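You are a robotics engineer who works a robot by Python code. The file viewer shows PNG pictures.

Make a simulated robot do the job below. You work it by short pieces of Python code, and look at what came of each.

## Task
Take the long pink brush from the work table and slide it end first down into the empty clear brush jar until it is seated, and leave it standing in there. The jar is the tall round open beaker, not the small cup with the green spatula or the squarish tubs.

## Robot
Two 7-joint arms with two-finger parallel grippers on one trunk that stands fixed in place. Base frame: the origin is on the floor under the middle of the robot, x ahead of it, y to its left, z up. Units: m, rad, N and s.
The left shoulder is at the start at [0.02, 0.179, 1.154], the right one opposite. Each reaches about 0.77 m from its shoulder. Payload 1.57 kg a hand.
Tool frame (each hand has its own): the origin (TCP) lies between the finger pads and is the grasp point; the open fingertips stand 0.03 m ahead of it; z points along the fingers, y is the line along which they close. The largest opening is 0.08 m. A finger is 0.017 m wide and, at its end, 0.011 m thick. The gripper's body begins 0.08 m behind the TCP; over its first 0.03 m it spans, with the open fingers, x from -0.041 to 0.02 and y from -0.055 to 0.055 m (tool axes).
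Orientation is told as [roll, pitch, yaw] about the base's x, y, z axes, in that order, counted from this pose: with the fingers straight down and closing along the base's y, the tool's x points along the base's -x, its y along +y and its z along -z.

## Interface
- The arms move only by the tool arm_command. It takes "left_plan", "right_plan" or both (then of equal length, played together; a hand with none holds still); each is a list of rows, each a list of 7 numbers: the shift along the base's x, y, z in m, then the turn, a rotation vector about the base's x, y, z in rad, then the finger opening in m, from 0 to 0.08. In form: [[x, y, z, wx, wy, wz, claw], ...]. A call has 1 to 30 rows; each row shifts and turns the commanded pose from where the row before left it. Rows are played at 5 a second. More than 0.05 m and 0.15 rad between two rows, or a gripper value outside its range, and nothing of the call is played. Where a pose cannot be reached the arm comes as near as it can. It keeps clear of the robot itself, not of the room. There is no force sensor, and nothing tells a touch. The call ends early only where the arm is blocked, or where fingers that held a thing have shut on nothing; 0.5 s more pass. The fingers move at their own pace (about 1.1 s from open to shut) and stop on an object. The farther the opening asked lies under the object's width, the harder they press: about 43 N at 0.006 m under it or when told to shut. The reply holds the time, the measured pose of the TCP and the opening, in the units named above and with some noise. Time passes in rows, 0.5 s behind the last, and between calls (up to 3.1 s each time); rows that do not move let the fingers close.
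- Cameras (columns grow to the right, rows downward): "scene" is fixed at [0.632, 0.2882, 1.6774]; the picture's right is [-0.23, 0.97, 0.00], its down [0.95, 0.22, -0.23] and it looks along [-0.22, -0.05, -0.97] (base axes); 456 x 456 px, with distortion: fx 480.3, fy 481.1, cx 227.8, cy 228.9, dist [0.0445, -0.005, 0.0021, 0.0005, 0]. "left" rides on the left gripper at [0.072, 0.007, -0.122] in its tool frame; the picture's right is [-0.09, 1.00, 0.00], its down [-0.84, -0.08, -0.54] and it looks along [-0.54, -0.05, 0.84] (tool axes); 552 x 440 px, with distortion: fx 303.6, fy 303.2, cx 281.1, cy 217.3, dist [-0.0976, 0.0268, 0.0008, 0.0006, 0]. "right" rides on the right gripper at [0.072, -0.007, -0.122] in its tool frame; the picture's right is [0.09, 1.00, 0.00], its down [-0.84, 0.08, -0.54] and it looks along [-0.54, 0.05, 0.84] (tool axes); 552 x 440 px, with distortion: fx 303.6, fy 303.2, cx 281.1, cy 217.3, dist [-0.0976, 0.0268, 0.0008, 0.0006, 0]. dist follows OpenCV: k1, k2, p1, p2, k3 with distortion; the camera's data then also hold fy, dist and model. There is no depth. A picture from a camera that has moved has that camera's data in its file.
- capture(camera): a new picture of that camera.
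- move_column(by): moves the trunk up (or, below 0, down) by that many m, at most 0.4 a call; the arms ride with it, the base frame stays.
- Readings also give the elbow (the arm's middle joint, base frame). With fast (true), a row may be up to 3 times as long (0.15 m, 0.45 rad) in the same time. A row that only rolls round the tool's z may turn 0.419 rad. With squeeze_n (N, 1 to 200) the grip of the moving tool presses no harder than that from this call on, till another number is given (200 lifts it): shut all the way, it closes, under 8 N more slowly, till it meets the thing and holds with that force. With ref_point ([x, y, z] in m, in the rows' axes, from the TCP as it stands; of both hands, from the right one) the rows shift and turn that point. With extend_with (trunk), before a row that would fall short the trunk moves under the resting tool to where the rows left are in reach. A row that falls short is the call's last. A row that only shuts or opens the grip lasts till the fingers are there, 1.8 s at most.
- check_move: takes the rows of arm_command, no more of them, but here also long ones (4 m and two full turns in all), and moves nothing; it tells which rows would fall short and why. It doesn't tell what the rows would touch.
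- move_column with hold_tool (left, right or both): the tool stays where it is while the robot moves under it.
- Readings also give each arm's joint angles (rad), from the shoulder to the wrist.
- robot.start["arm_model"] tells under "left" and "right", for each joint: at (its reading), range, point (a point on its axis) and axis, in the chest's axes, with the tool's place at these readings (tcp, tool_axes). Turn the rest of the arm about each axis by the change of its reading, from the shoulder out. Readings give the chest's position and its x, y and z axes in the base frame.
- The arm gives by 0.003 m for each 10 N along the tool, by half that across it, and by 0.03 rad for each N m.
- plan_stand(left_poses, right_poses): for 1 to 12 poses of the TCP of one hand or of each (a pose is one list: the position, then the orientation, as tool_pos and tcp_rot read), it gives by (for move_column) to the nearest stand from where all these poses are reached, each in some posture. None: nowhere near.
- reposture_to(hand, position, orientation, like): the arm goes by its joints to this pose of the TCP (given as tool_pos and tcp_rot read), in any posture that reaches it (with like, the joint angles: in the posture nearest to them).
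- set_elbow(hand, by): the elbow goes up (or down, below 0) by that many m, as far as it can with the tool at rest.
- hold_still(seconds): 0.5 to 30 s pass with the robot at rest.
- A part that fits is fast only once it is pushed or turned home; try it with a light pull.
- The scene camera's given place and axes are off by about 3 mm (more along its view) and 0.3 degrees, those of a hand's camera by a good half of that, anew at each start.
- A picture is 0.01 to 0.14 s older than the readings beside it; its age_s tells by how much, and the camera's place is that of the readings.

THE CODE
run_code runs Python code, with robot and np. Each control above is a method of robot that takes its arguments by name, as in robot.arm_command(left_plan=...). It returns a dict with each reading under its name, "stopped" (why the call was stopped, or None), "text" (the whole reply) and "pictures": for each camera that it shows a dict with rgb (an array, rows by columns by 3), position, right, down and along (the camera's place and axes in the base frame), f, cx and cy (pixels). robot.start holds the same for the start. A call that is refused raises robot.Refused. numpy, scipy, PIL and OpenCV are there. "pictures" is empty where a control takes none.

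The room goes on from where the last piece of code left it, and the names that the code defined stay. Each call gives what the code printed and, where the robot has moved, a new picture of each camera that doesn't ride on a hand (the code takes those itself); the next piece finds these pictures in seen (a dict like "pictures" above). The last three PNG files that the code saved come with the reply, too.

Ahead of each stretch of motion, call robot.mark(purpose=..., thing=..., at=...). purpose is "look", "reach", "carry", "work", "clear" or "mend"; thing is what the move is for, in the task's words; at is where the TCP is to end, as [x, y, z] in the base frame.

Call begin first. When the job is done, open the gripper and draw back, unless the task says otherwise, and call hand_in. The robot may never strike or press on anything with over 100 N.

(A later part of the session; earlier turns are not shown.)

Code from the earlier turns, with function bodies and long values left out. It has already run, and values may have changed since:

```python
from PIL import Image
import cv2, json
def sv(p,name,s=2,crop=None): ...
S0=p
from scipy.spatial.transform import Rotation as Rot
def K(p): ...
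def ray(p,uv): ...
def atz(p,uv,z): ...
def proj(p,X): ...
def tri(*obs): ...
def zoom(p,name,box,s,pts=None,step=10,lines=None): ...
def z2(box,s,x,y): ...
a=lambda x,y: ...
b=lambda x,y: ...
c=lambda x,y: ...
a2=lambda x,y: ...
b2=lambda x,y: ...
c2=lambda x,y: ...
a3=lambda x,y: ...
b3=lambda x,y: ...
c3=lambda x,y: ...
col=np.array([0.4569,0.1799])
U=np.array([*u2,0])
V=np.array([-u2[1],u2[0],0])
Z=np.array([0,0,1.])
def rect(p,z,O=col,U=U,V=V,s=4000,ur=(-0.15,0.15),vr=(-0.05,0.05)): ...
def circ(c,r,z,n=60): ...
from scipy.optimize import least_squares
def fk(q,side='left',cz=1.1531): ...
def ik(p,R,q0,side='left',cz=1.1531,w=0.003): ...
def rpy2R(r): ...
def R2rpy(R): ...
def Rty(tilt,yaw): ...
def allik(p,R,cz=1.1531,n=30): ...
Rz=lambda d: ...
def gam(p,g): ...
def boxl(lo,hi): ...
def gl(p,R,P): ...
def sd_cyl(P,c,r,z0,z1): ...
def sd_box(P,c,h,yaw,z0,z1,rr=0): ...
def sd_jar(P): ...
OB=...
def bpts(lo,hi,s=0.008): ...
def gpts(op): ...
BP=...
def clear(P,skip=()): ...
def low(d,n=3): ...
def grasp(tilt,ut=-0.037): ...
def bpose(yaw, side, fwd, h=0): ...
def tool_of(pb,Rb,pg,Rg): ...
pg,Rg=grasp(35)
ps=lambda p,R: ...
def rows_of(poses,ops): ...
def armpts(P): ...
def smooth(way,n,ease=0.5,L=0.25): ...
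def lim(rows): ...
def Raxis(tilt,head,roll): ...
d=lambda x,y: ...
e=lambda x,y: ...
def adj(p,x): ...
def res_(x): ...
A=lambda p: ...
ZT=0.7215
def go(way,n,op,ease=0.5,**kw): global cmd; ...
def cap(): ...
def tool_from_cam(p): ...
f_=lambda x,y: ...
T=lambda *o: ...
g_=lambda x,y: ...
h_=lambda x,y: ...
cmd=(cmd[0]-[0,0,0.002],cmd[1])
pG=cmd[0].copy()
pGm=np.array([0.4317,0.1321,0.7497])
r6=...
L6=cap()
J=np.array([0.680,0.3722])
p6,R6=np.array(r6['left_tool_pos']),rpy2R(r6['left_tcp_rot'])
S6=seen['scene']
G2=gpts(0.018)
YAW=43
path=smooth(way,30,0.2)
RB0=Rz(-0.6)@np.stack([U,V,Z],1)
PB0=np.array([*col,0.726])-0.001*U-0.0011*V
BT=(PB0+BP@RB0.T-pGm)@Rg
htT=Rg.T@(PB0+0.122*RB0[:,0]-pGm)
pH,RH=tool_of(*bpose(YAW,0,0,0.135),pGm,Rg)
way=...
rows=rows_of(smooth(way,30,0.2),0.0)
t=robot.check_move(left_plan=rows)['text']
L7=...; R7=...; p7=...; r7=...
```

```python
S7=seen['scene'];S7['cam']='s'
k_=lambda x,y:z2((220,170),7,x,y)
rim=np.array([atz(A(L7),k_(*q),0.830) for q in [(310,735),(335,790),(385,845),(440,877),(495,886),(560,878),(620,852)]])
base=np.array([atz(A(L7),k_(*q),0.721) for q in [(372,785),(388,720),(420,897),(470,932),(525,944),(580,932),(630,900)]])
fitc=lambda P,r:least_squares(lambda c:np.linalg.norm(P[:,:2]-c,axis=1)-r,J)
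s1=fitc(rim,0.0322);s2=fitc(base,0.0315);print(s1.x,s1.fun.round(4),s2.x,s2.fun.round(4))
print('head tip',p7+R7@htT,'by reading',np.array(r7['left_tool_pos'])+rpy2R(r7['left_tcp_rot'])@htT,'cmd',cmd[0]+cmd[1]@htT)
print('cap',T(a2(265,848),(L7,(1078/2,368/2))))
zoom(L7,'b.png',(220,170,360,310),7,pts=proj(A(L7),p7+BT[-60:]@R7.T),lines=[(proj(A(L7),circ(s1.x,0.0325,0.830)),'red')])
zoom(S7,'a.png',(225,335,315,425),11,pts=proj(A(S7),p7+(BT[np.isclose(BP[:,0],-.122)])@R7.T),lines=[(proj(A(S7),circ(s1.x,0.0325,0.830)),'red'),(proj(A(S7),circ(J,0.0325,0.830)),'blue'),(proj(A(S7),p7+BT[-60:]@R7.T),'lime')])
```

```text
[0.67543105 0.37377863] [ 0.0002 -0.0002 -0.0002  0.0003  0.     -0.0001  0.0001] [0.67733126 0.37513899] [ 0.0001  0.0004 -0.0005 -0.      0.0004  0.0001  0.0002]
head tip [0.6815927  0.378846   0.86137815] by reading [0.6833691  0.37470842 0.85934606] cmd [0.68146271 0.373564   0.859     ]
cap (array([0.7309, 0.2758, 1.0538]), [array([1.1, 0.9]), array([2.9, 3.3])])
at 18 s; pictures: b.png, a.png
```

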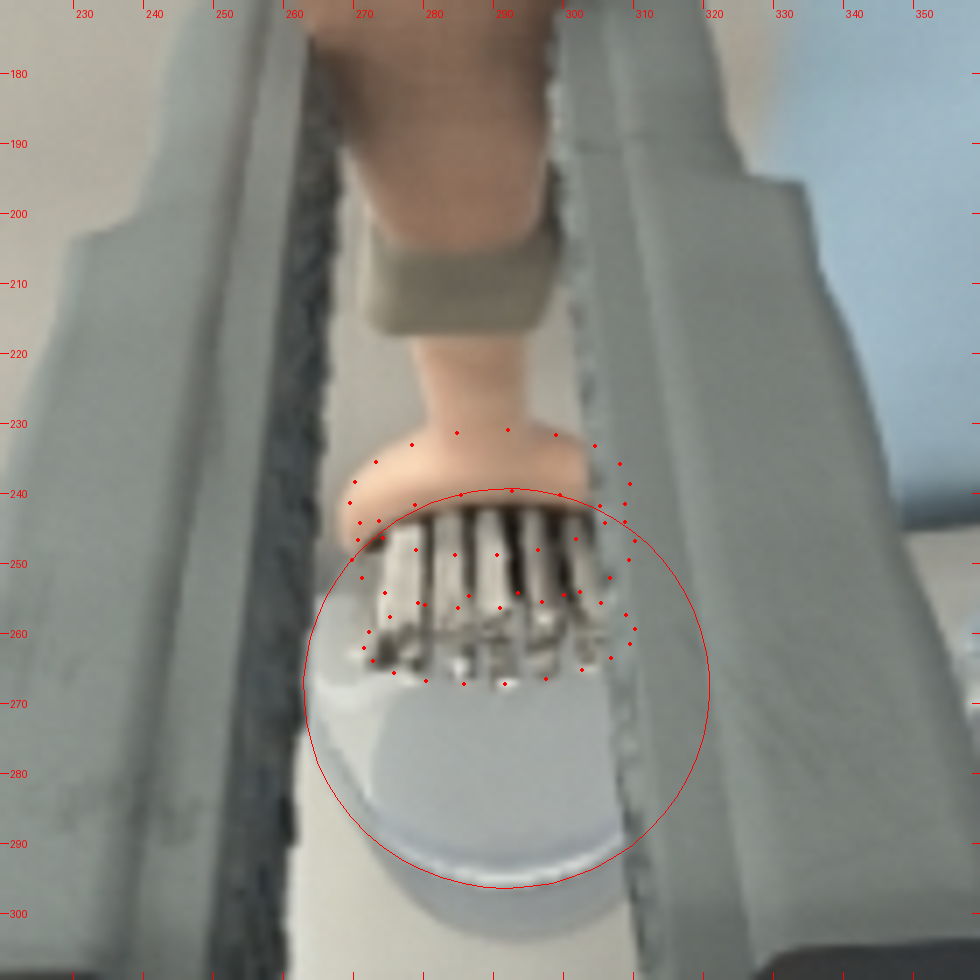

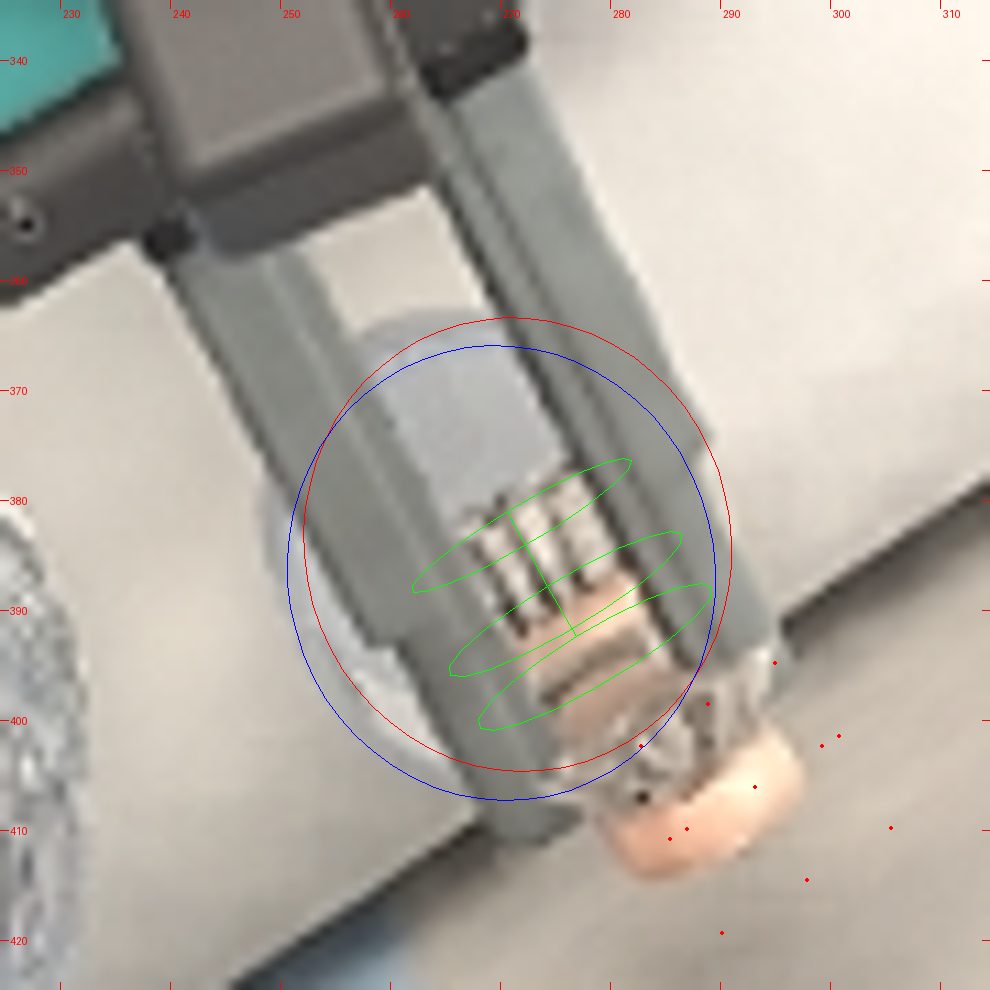

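```python
# jar in the frame of my commanded poses, from the hand camera's relative measure
J=(cmd[0]+cmd[1]@htT)[:2]-np.array([0.0045,0.0045]);print(J)
W=(0.732,0.274)
def bpose2(yaw,side,fwd,tx,ty,zf=0.7245):
    Rb=Rz(yaw)@Rot.from_euler('xy',[side,fwd],degrees=True).as_matrix()@np.array([[0,0,-1],[0,-1,0],[-1,0,0.]])
    pb=np.array([J[0]+tx,J[1]+ty,0.72])-0.122*Rb[:,0]
    pb[2]+=zf-(pb+BP@Rb.T)[:,2].min()
    return pb,Rb
from scipy.optimize import minimize
def best_t(yaw,side,fwd):
    def f(t):
        pb,Rb=bpose2(yaw,side,fwd,*t);P=pb+BP@Rb.T;P=P[P[:,2]<0.831]
        return np.hypot(P[:,0]-J[0],P[:,1]-J[1]).max()
    s=minimize(f,[0.002,0.005],method='Nelder-Mead',options=dict(xatol=1e-4,fatol=1e-5,initial_simplex=[[0,0],[.01,0],[0,.01]]));return s.x,0.0305-s.fun
G3=gpts(0.034);res=[]
for yaw in (43,48,53,58):
    for side in (0,4,8,12):
        for fwd in (-10,-14,-18,-21):
            t,cj=best_t(yaw,side,fwd);pb,Rb=bpose2(yaw,side,fwd,*t);p,R=tool_of(pb,Rb,pGm,Rg);w=p-0.21*R[:,2]
            res.append((yaw,side,fwd,round(float(cj),4),round(float(np.linalg.norm(w-[.02,.179,1.084])),3),low(clear(p+G3@R.T),3)))
for fwd in (-10,-14,-18,-21):
    for r_ in sorted([r_ for r_ in res if r_[2]==fwd and r_[4]<0.54],key=lambda r:-r[5][0][1])[:6]: print(r_)
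```

```text
[0.67696271 0.369064  ]
(48, 8, -10, 0.009, 0.538, [('white', 0.01), ('water', 0.011), ('spray', 0.038)])
(43, 8, -10, 0.009, 0.521, [('white', 0.009), ('water', 0.014), ('spray', 0.028)])
(48, 4, -10, 0.0093, 0.523, [('white', 0.009), ('water', 0.021), ('spray', 0.026)])
(43, 4, -10, 0.0093, 0.508, [('white', 0.008), ('spray', 0.018), ('water', 0.024)])
(43, 12, -10, 0.0048, 0.533, [('water', 0.008), ('white', 0.01), ('spray', 0.036)])
(43, 0, -10, 0.0094, 0.496, [('white', 0.007), ('spray', 0.011), ('water', 0.034)])
(43, 12, -14, 0.0032, 0.528, [('white', 0.003), ('water', 0.009), ('spatula', 0.03)])
(43, 8, -14, 0.0056, 0.516, [('white', 0.002), ('water', 0.016), ('spray', 0.023)])
(48, 8, -14, 0.0055, 0.532, [('white', 0.002), ('water', 0.014), ('spatula', 0.033)])
(43, 0, -14, 0.0093, 0.488, [('white', 0.0), ('spray', 0.001), ('spatula', 0.033)])
(43, 4, -14, 0.0091, 0.501, [('white', 0.0), ('spray', 0.012), ('water', 0.024)])
(48, 4, -14, 0.0091, 0.517, [('white', -0.001), ('water', 0.022), ('spray', 0.024)])
(43, 12, -18, 0.0014, 0.524, [('white', -0.004), ('water', 0.01), ('spatula', 0.024)])
(48, 8, -18, 0.0035, 0.53, [('white', -0.004), ('water', 0.013), ('spatula', 0.027)])
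(43, 8, -18, 0.0035, 0.512, [('white', -0.005), ('water', 0.017), ('spray', 0.023)])
(53, 4, -18, 0.0055, 0.534, [('white', -0.005), ('water', 0.018), ('spatula', 0.029)])
(43, 4, -18, 0.0055, 0.499, [('white', -0.006), ('spray', 0.012), ('water', 0.024)])
(48, 4, -18, 0.0055, 0.516, [('white', -0.006), ('water', 0.021), ('spray', 0.025)])
(43, 12, -21, -0.0001, 0.523, [('white', -0.008), ('water', 0.011), ('spatula', 0.02)])
(48, 8, -21, 0.0019, 0.528, [('white', -0.008), ('water', 0.014), ('spatula', 0.023)])
(53, 4, -21, 0.0036, 0.533, [('white', -0.009), ('water', 0.018), ('spatula', 0.025)])
(43, 0, -21, 0.0049, 0.484, [('white', -0.01), ('spray', 0.001), ('spatula', 0.024)])
(43, 8, -21, 0.0019, 0.51, [('white', -0.01), ('water', 0.017), ('spatula', 0.021)])
(43, 4, -21, 0.0036, 0.498, [('white', -0.011), ('spray', 0.013), ('spatula', 0.022)])
at 18 s; pictures: none, as the robot has not moved
```

```python
def P_(yaw,side,fwd,tf,tl,z):
    t=Rz(yaw)@[tf,tl,0];return tool_of(*bpose2(yaw,side,fwd,t[0],t[1],z),pGm,Rg)
wayI=[P_(44,0,0,0.005,0,0.825),P_(44,1,-1.5,0.003,0,0.775),P_(44,3,-5.5,0.0,0,0.737)]
fin=P_(44,3.5,-7,-0.001,0,0.724)
path=smooth([cmd]+wayI,12,0.6)+[fin]
for p,R in path: print(p.round(3),'head',(p+R@htT).round(3),low(clear(p+G2@R.T),3),low(clear(p+BT@R.T),2))
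print(low(clear(fin[0]+gpts(0.04)@fin[1].T)))
print(robot.check_move(left_plan=rows_of(path,0.0))['text'])
```

```text
[0.664 0.358 1.034] head [0.681 0.374 0.859] [('wall', 0.041), ('water', 0.06), ('spray', 0.085)] [('jar', 0.037), ('wall', 0.042)]
[0.664 0.358 1.029] head [0.681 0.374 0.854] [('wall', 0.041), ('water', 0.058), ('spray', 0.082)] [('jar', 0.033), ('wall', 0.042)]
[0.664 0.357 1.023] head [0.681 0.373 0.848] [('wall', 0.041), ('water', 0.056), ('spray', 0.077)] [('jar', 0.028), ('wall', 0.042)]
[0.664 0.357 1.014] head [0.681 0.373 0.838] [('wall', 0.042), ('water', 0.054), ('spray', 0.069)] [('jar', 0.022), ('wall', 0.043)]
[0.663 0.356 1.001] head [0.681 0.373 0.826] [('wall', 0.043), ('water', 0.052), ('spray', 0.06)] [('jar', 0.016), ('wall', 0.043)]
[0.663 0.355 0.985] head [0.68  0.372 0.81 ] [('wall', 0.044), ('water', 0.046), ('spray', 0.051)] [('jar', 0.01), ('water', 0.045)]
[0.662 0.353 0.968] head [0.679 0.371 0.793] [('spray', 0.04), ('water', 0.041), ('wall', 0.046)] [('jar', 0.008), ('water', 0.044)]
[0.661 0.35  0.951] head [0.679 0.371 0.777] [('spray', 0.028), ('water', 0.039), ('wall', 0.049)] [('jar', 0.007), ('water', 0.044)]
[0.659 0.346 0.937] head [0.679 0.371 0.763] [('spray', 0.025), ('water', 0.037), ('wall', 0.052)] [('jar', 0.007), ('table', 0.041)]
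[0.658 0.342 0.926] head [0.678 0.371 0.753] [('spray', 0.026), ('water', 0.035), ('white', 0.045)] [('jar', 0.006), ('table', 0.031)]
[0.656 0.339 0.918] head [0.678 0.37  0.746] [('spray', 0.027), ('water', 0.034), ('white', 0.036)] [('jar', 0.005), ('table', 0.024)]
[0.655 0.337 0.913] head [0.677 0.37  0.741] [('spray', 0.028), ('white', 0.03), ('water', 0.033)] [('jar', 0.004), ('table', 0.019)]
[0.654 0.335 0.909] head [0.677 0.369 0.737] [('white', 0.026), ('spray', 0.029), ('water', 0.033)] [('jar', 0.003), ('table', 0.016)]
[0.651 0.33  0.895] head [0.676 0.368 0.724] [('white', 0.01), ('spray', 0.024), ('water', 0.031)] [('jar', 0.002), ('table', 0.003)]
[('white', 0.01), ('water', 0.02), ('spray', 0.023)]
every row is in reach
at 18 s; pictures: scene
```

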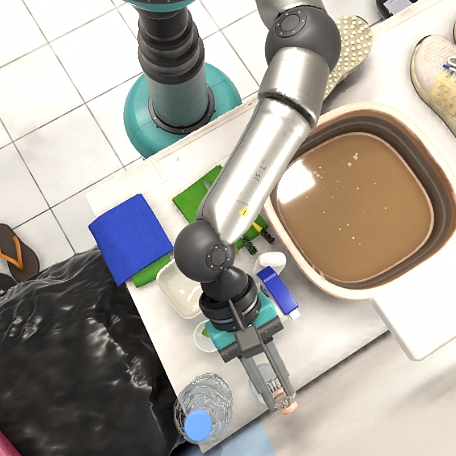

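```python
wayI=[P_(44,0,0,0.005,0,0.825),P_(44,1,-1.5,0.0045,0,0.775),P_(44,3,-5,0.003,0,0.737)]
fin=P_(44,3.5,-6,0.002,0,0.724)
robot.mark(purpose='carry',thing='long pink brush into the clear brush jar',at=[float(x) for x in fin[0]])
r8=go(wayI,12,0.0,ease=0.6)
L8=cap();sv(L8,'left.png');p8,R8=tool_from_cam(L8);print(p8+R8@htT)
zoom(L8,'b.png',(220,150,360,310),6,lines=[(proj(A(L8),circ(J,0.0325,0.830)),'red'),(proj(A(L8),circ(J,0.0315,0.721)),'lime')])
RR=robot.capture(camera='right')['pictures']['right'];sv(RR,'right.png',1.5)
```

```text
stopped None t 20.4 pos [0.6595, 0.3383, 0.9102] err [0.0022 0.0005 0.0008] [-0.004  0.003 -0.004] open 0.0163 q [1.705, 0.475, -2.164, 1.019, 0.822, -1.094, -1.44] elbow [0.2862, 0.2897, 1.1033] chest [-0.0009, 0.0002, 1.0837]
[0.67776067 0.37565204 0.73920418]
at 20 s; pictures: scene, left.png, b.png, right.png
```

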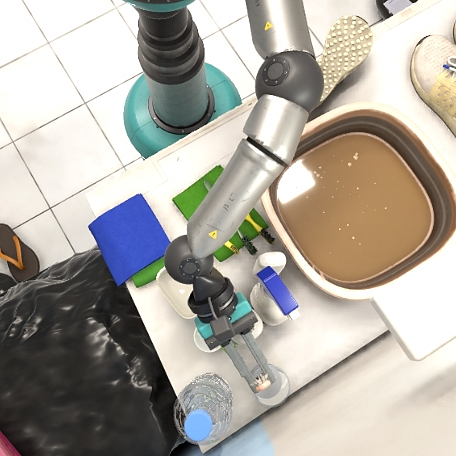

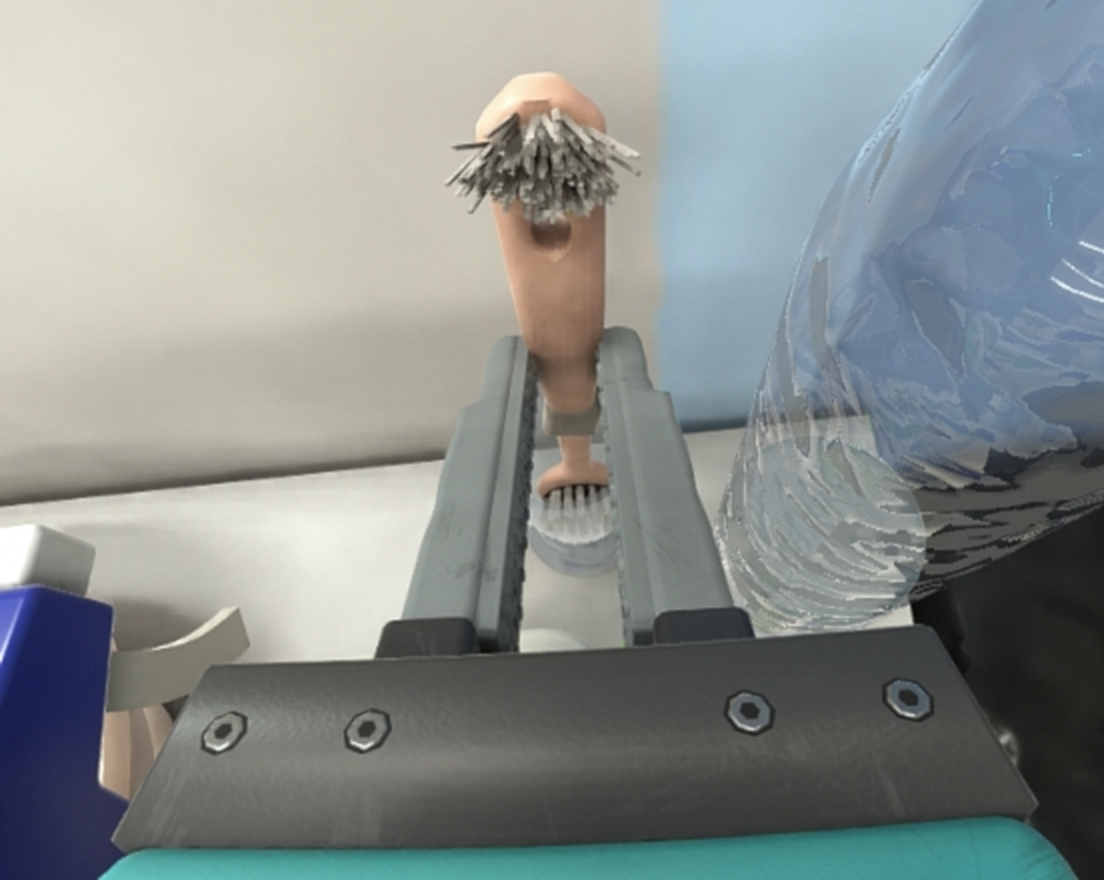

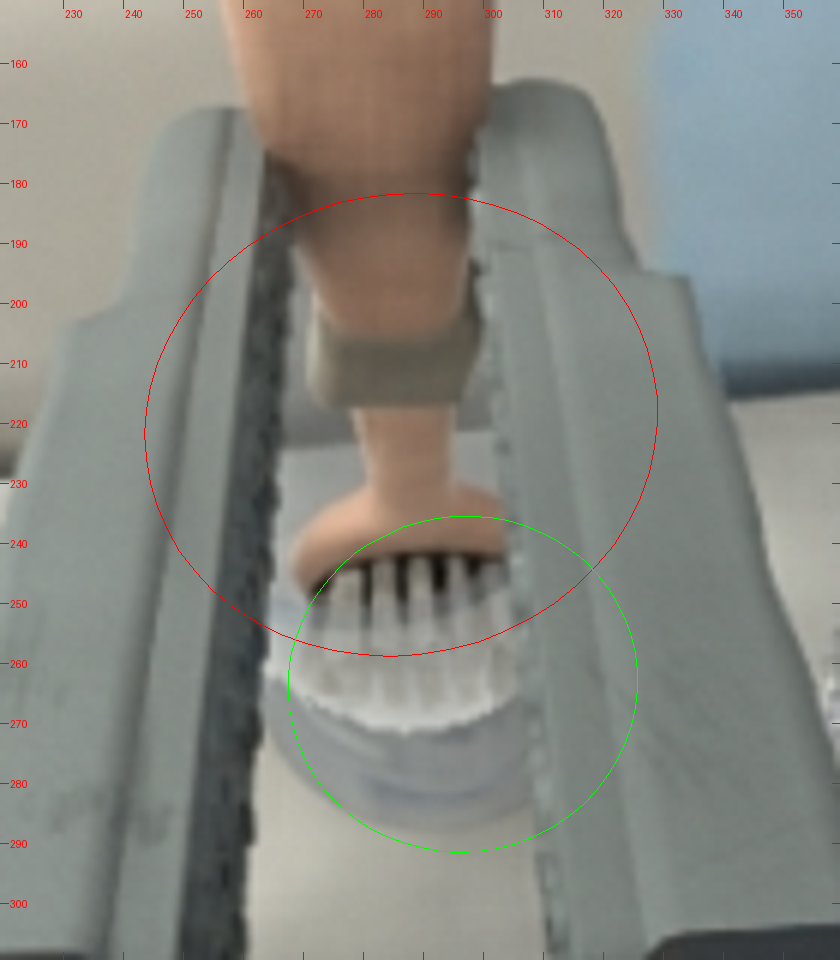

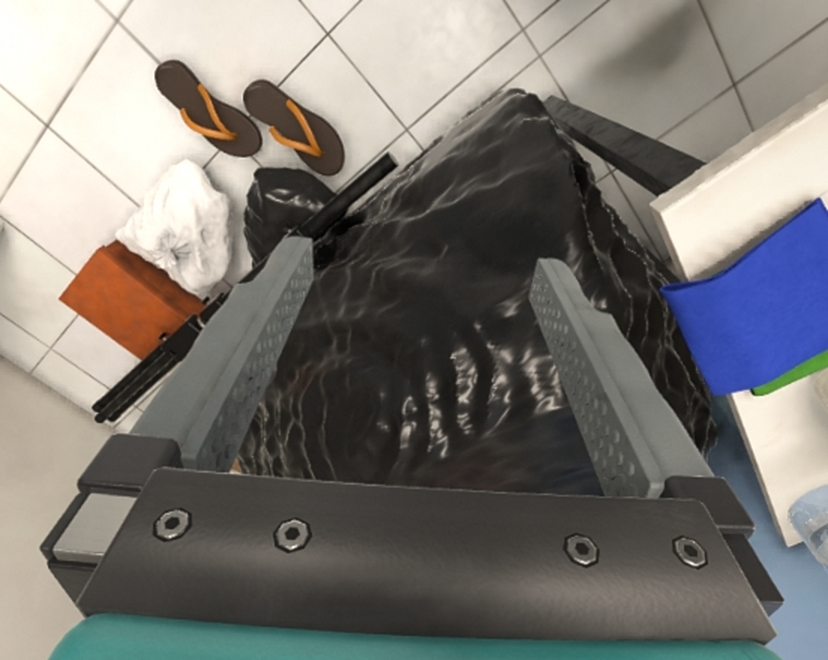

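```python
S8=seen['scene']
fin=P_(44,3.5,-5.5,0.003,0.001,0.7228)
print(low(clear(fin[0]+G3@fin[1].T)))
r9=go([fin],5,0.0,ease=0.6)
L9=cap();p9,R9=tool_from_cam(L9);print(p9+R9@htT)
zoom(L9,'b.png',(220,150,360,310),6)
S9=robot.capture(camera='scene')['pictures']['scene']
def pair(ps_,box,s,name):
    ims=[np.array(Image.fromarray(np.asarray(p['rgb']).astype(np.uint8)).crop(box).resize((int((box[2]-box[0])*s),int((box[3]-box[1])*s)),Image.BICUBIC)) for p in ps_]
    Image.fromarray(np.hstack(ims)).save(name)
pair([S0,S8,S9],(235,350,305,420),6,'a.png')
def shift(pa,pb,box):
    g=lambda p:cv2.cvtColor(np.asarray(p['rgb']).astype(np.uint8),cv2.COLOR_RGB2GRAY)[box[1]:box[3],box[0]:box[2]].astype(np.float32)
    a_,b_=g(pa),g(pb);return np.round(cv2.phaseCorrelate(a_,b_,cv2.createHanningWindow(a_.shape[::-1],cv2.CV_32F))[0],2)
print('tuft shift',shift(L7,L8,(225,30,321,126)),shift(L8,L9,(225,30,321,126)))
```

```text
[('white', 0.015), ('water', 0.024), ('spray', 0.025)]
stopped None t 21.7 pos [0.6582, 0.3353, 0.9001] err [ 0.0016 -0.0011  0.0053] [ 0.012 -0.01  -0.003] open 0.0163 q [1.656, 0.476, -2.119, 1.019, 0.74, -1.119, -1.419] elbow [0.2909, 0.2934, 1.0943] chest [-0.0009, -0.0004, 1.0834]
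[0.68045723 0.37821871 0.73145095]
tuft shift [-0.04 -0.1 ] [ 0.55 -3.37]
at 22 s; pictures: scene, b.png, a.png
```

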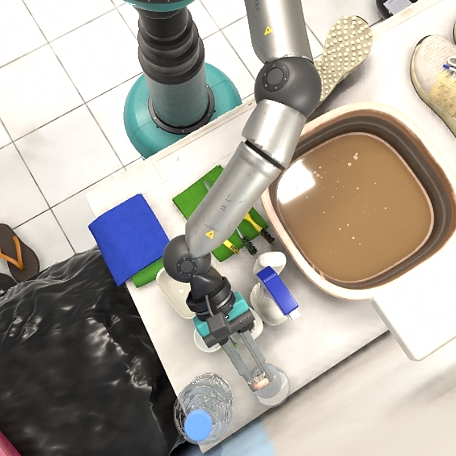

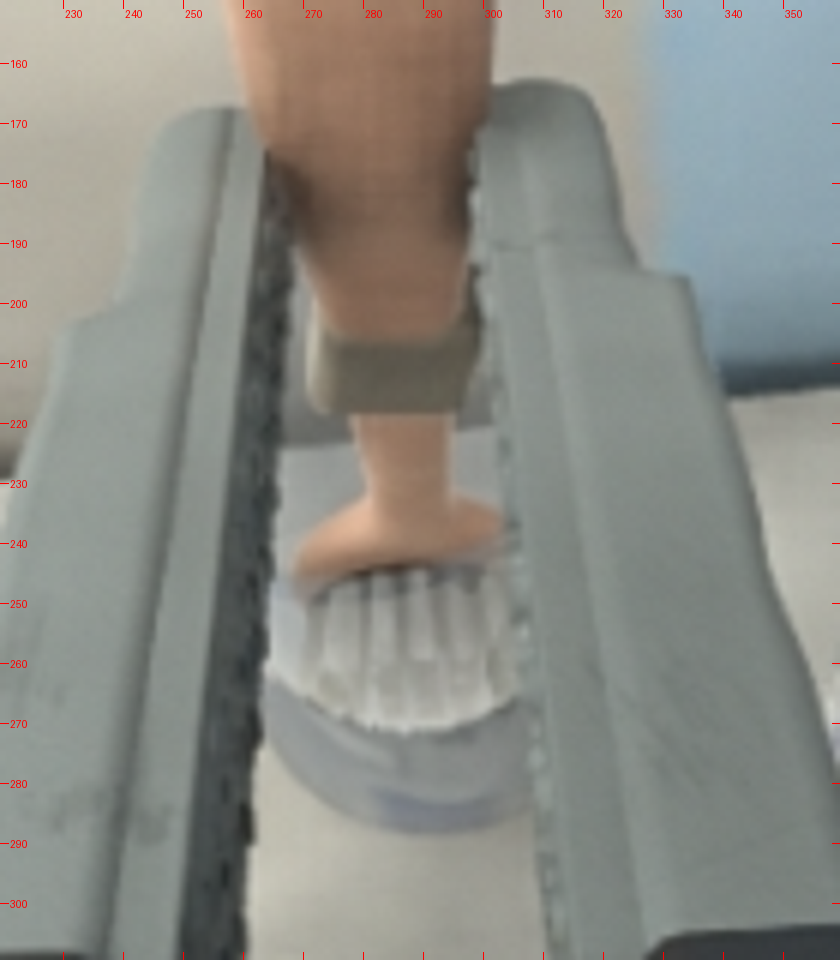

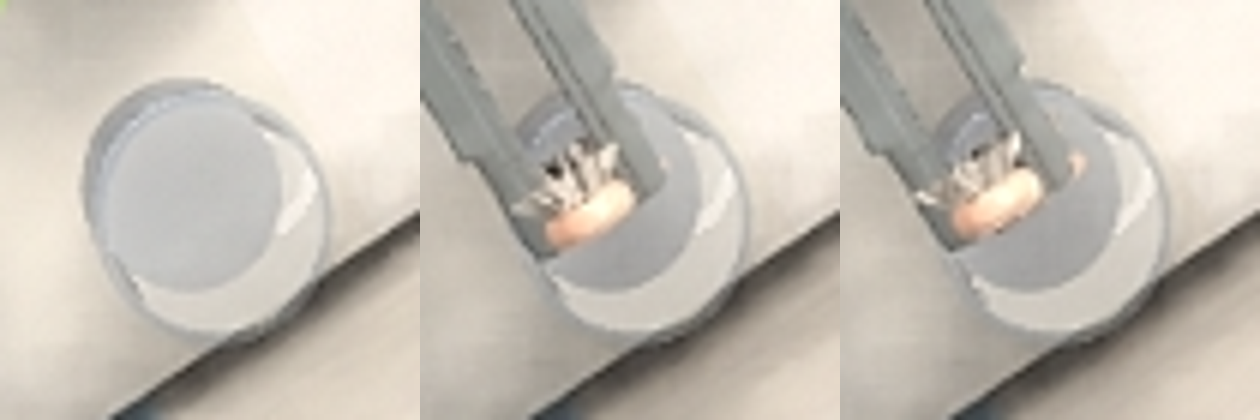

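```python
H=Rz(44)@[1.,0,0]
pEnd=cmd[0]-0.115*H+[0,0,0.135]
robot.mark(purpose='clear',thing='long pink brush',at=[float(x) for x in pEnd])
r10=robot.arm_command(left_plan=[[0,0,0.004,0,0,0,0.0],[0,0,0,0,0,0,0.04]]);cmd=(cmd[0]+[0,0,0.004],cmd[1]);print(r10['text'])
L10=cap();sv(L10,'left.png')
S10=robot.capture(camera='scene')['pictures']['scene']
pair([S0,S10],(200,300,310,420),5,'a.png')
```

```text
time: 22.6
left_tool_pos: [0.6578, 0.3369, 0.8975]
left_tcp_rot: [-0.106, 1.05, -2.465]
left_opening: 0.0404
left_joint angles: [1.656, 0.48, -2.114, 1.014, 0.759, -1.114, -1.436]
left_elbow: [0.2925, 0.2941, 1.0907]
right_tool_pos: [0.3865, -0.2496, 0.919]
right_tcp_rot: [0.001, 0.0, -0.001]
right_opening: 0.08
right_joint angles: [1.477, 1.07, -1.292, 1.885, -1.553, 1.772, -2.33]
right_elbow: [0.1842, -0.4218, 1.0738]
left joints allow a turn about the tool's z of: [1.745, -5.411]
trunk travel left (down, up): [-0.137, 0.433]
chest position: [0.0016, 0.0007, 1.083]
chest axes: [[1.0, 0.0, -0.0001], [0.0, 1.0, -0.0001], [0.0001, 0.0001, 1.0]]
at 23 s; pictures: scene, left.png, a.png
```

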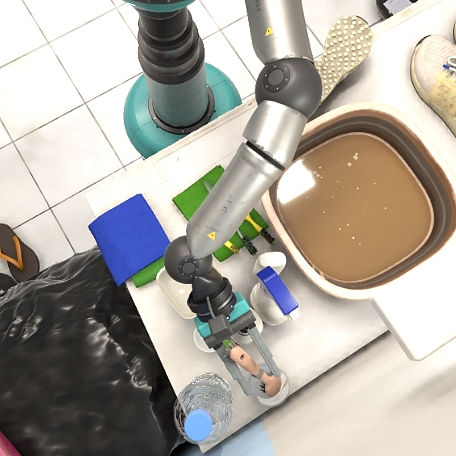

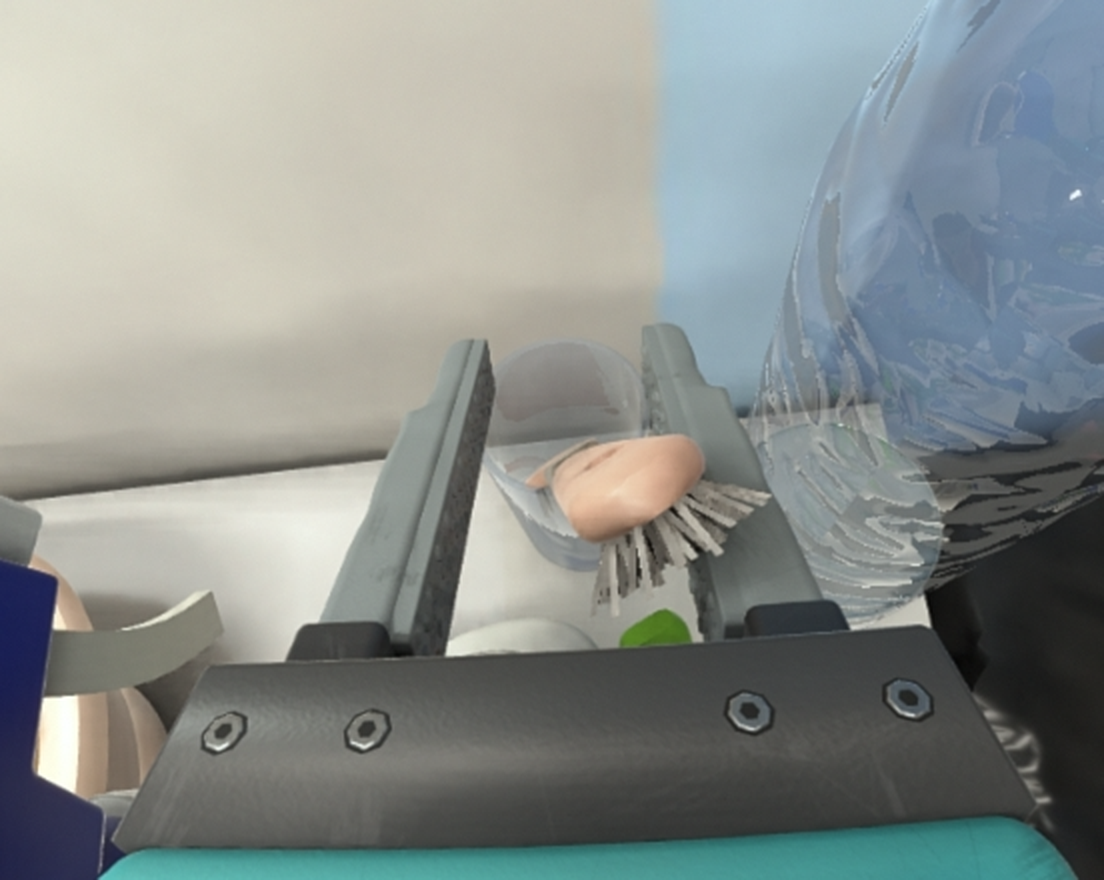

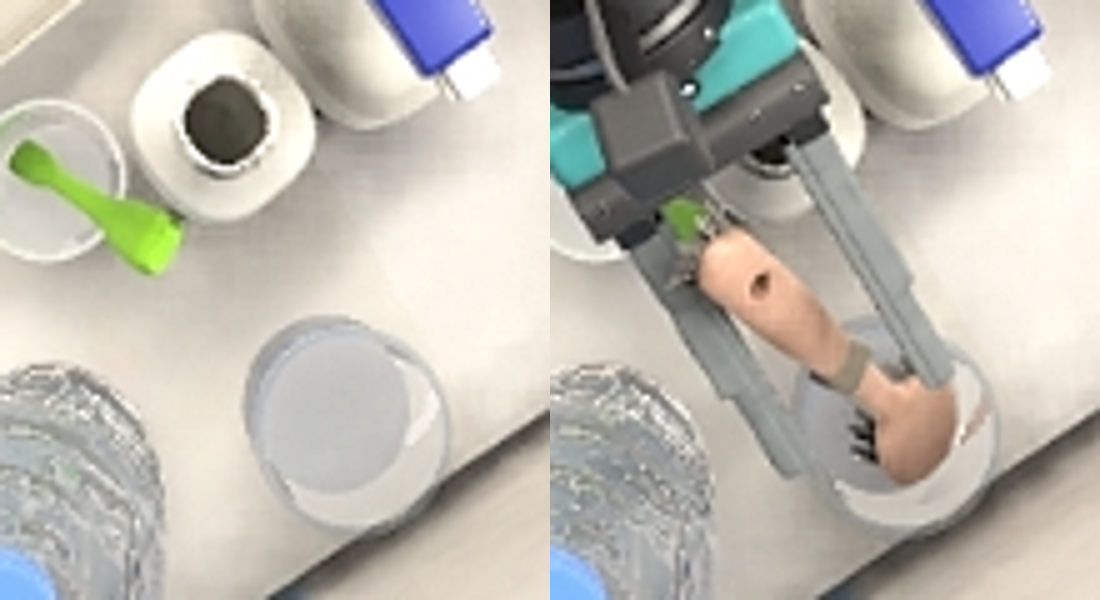

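```python
Rc=cmd[1]
wayO=[(cmd[0]-0.025*Rc[:,2]+0.003*Rc[:,1],Rc),(cmd[0]-0.09*Rc[:,2]+0.008*Rc[:,1],Rc),(cmd[0]-0.18*Rc[:,2]+0.012*Rc[:,1]+[0,0,0.025],Rc)]
n=10;ops=np.r_[0.04,0.046,np.full(n-1,0.052)]
path=smooth([cmd]+wayO,n,0.6)
for (p,R),o in zip(path,ops): print(p.round(3),low(clear(p+gpts(o)@R.T),3))
t=robot.check_move(left_plan=rows_of(path,ops))['text'];print(t)
mn=min(low(clear(p+gpts(o)@R.T),1)[0][1] for (p,R),o in zip(path,ops))
if t.startswith('every') and mn>0.009:
    robot.mark(purpose='clear',thing='long pink brush',at=[float(x) for x in wayO[-1][0]])
    r11=go(wayO,n,ops,ease=0.6)
    L11=cap();sv(L11,'left.png')
    S11=robot.capture(camera='scene')['pictures']['scene']
    pair([S0,S11],(80,150,320,456),3,'a.png')
```

```text
[0.657 0.336 0.899] [('white', 0.018), ('water', 0.021), ('spray', 0.025)]
[0.652 0.33  0.903] [('water', 0.017), ('white', 0.018), ('spray', 0.023)]
[0.646 0.321 0.909] [('water', 0.013), ('white', 0.022), ('spray', 0.024)]
[0.635 0.308 0.918] [('water', 0.012), ('white', 0.022), ('spray', 0.028)]
[0.62  0.29  0.931] [('water', 0.02), ('white', 0.021), ('spray', 0.03)]
[0.604 0.27  0.947] [('white', 0.034), ('water', 0.036), ('spray', 0.039)]
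[0.588 0.252 0.965] [('spray', 0.047), ('white', 0.052), ('water', 0.056)]
[0.575 0.237 0.982] [('spray', 0.048), ('white', 0.074), ('water', 0.076)]
[0.566 0.226 0.996] [('spray', 0.049), ('white', 0.092), ('water', 0.093)]
[0.56  0.22  1.005] [('spray', 0.053), ('white', 0.104), ('water', 0.104)]
[0.556 0.215 1.012] [('spray', 0.058), ('water', 0.11), ('white', 0.113)]
every row is in reach
stopped None t 25.0 pos [0.5558, 0.2163, 1.0101] err [-0.0001  0.001  -0.0016] [ 0.     0.004 -0.002] open 0.0524 q [1.962, 0.504, -2.009, 1.658, 0.897, -1.663, -1.276] elbow [0.2718, 0.2967, 1.1722] chest [0.0016, 0.0006, 1.0835]
at 25 s; pictures: scene, left.png, a.png
```

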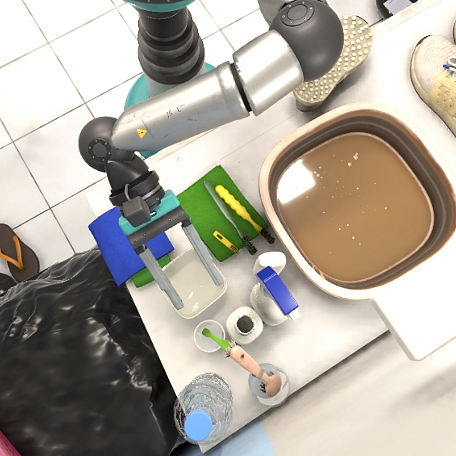

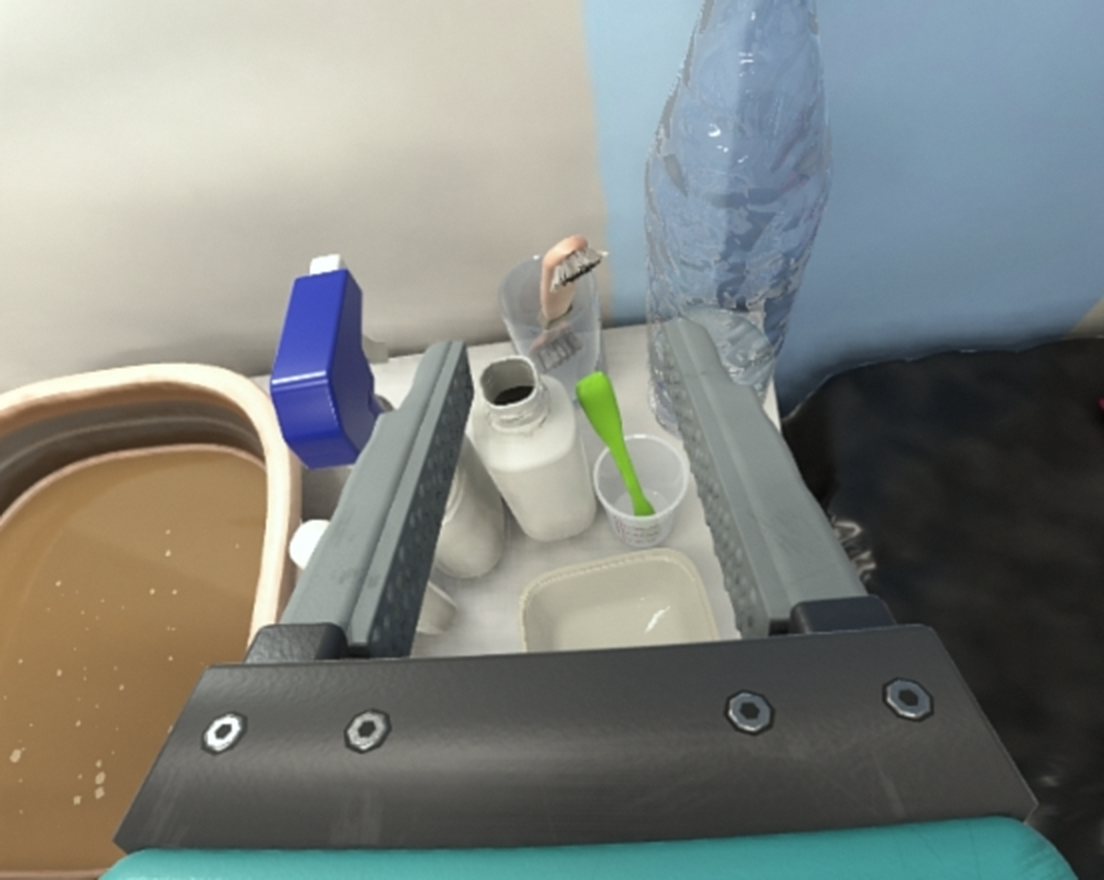

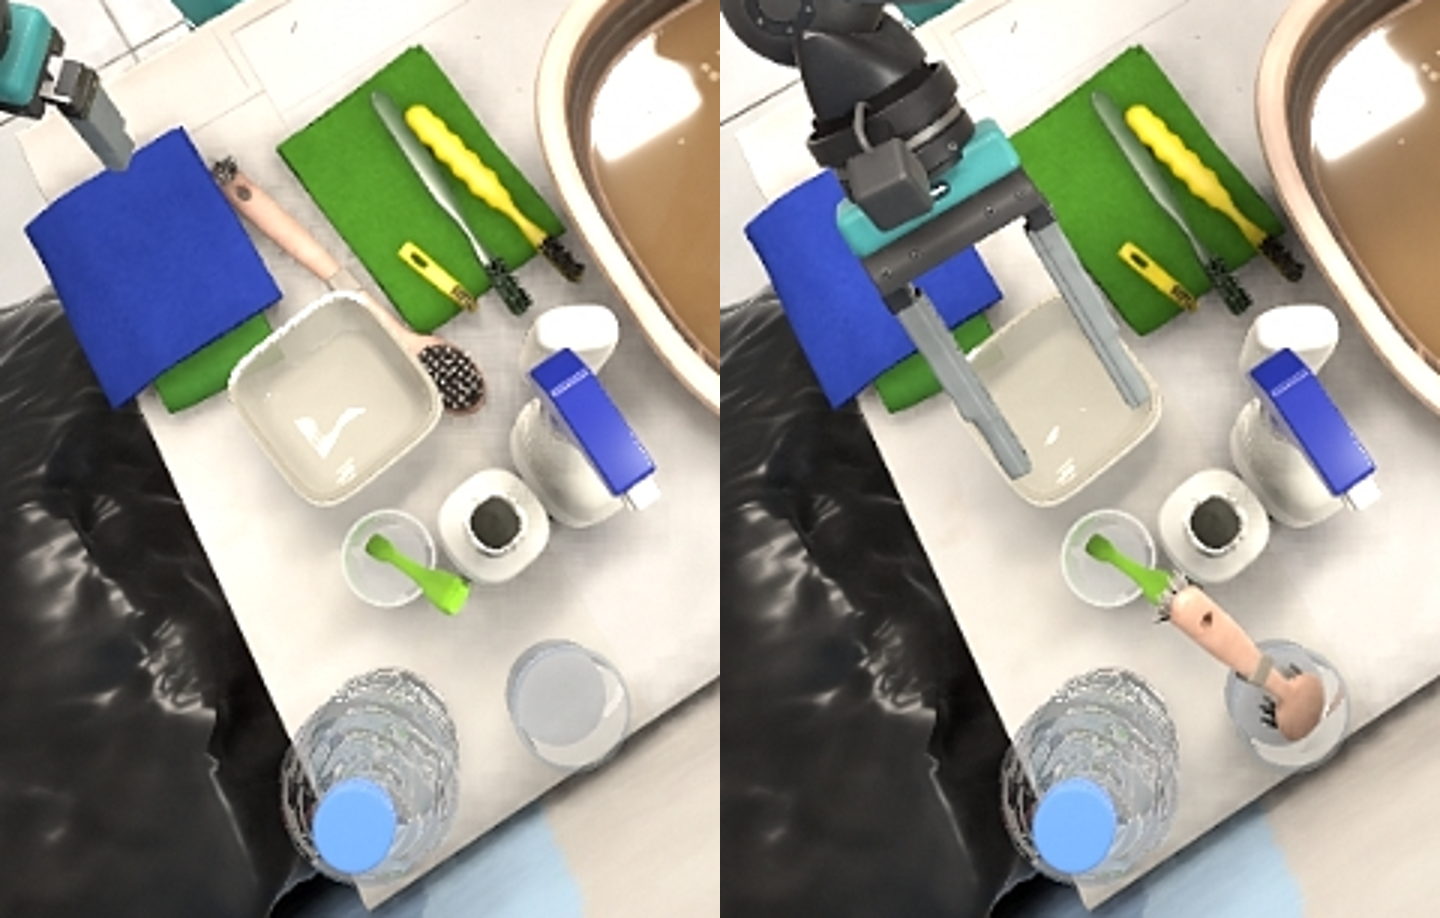

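```python
S11['cam']='s'
tail,er=T((S11,z2((80,150),3,1186-720,600)),(L11,(568/2-.25,243/2-.25)));print(tail,er)
hd=atz(A(S11),z2((80,150),3,1309-720,712),0.73);hz=np.linalg.norm((tail-hd)[:2])
print('lean deg',np.degrees(np.arcsin(hz/0.244)),'low end z',tail[2]-np.sqrt(0.244**2-hz**2))
print('moved since release',shift(S10,S11,(232,348,256,372)))
zoom(L11,'a.png',(230,105,330,215),8)
```

```text
[0.635  0.2998 0.9526] [array([ 0.2, -0.1]), array([ 0.3, -0. ])]
lean deg 25.547035293437553 low end z 0.7324554981955123
moved since release [-0.03 -0.13]
at 25 s; pictures: a.png
```

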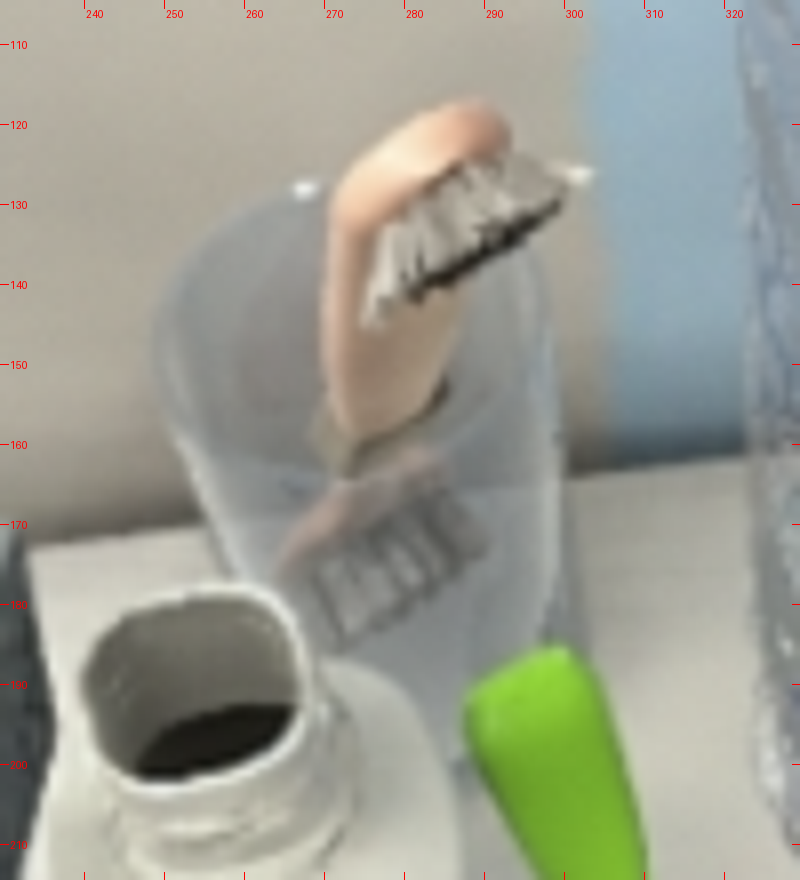

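Request:
hand_in()

```text
Handed in.
```

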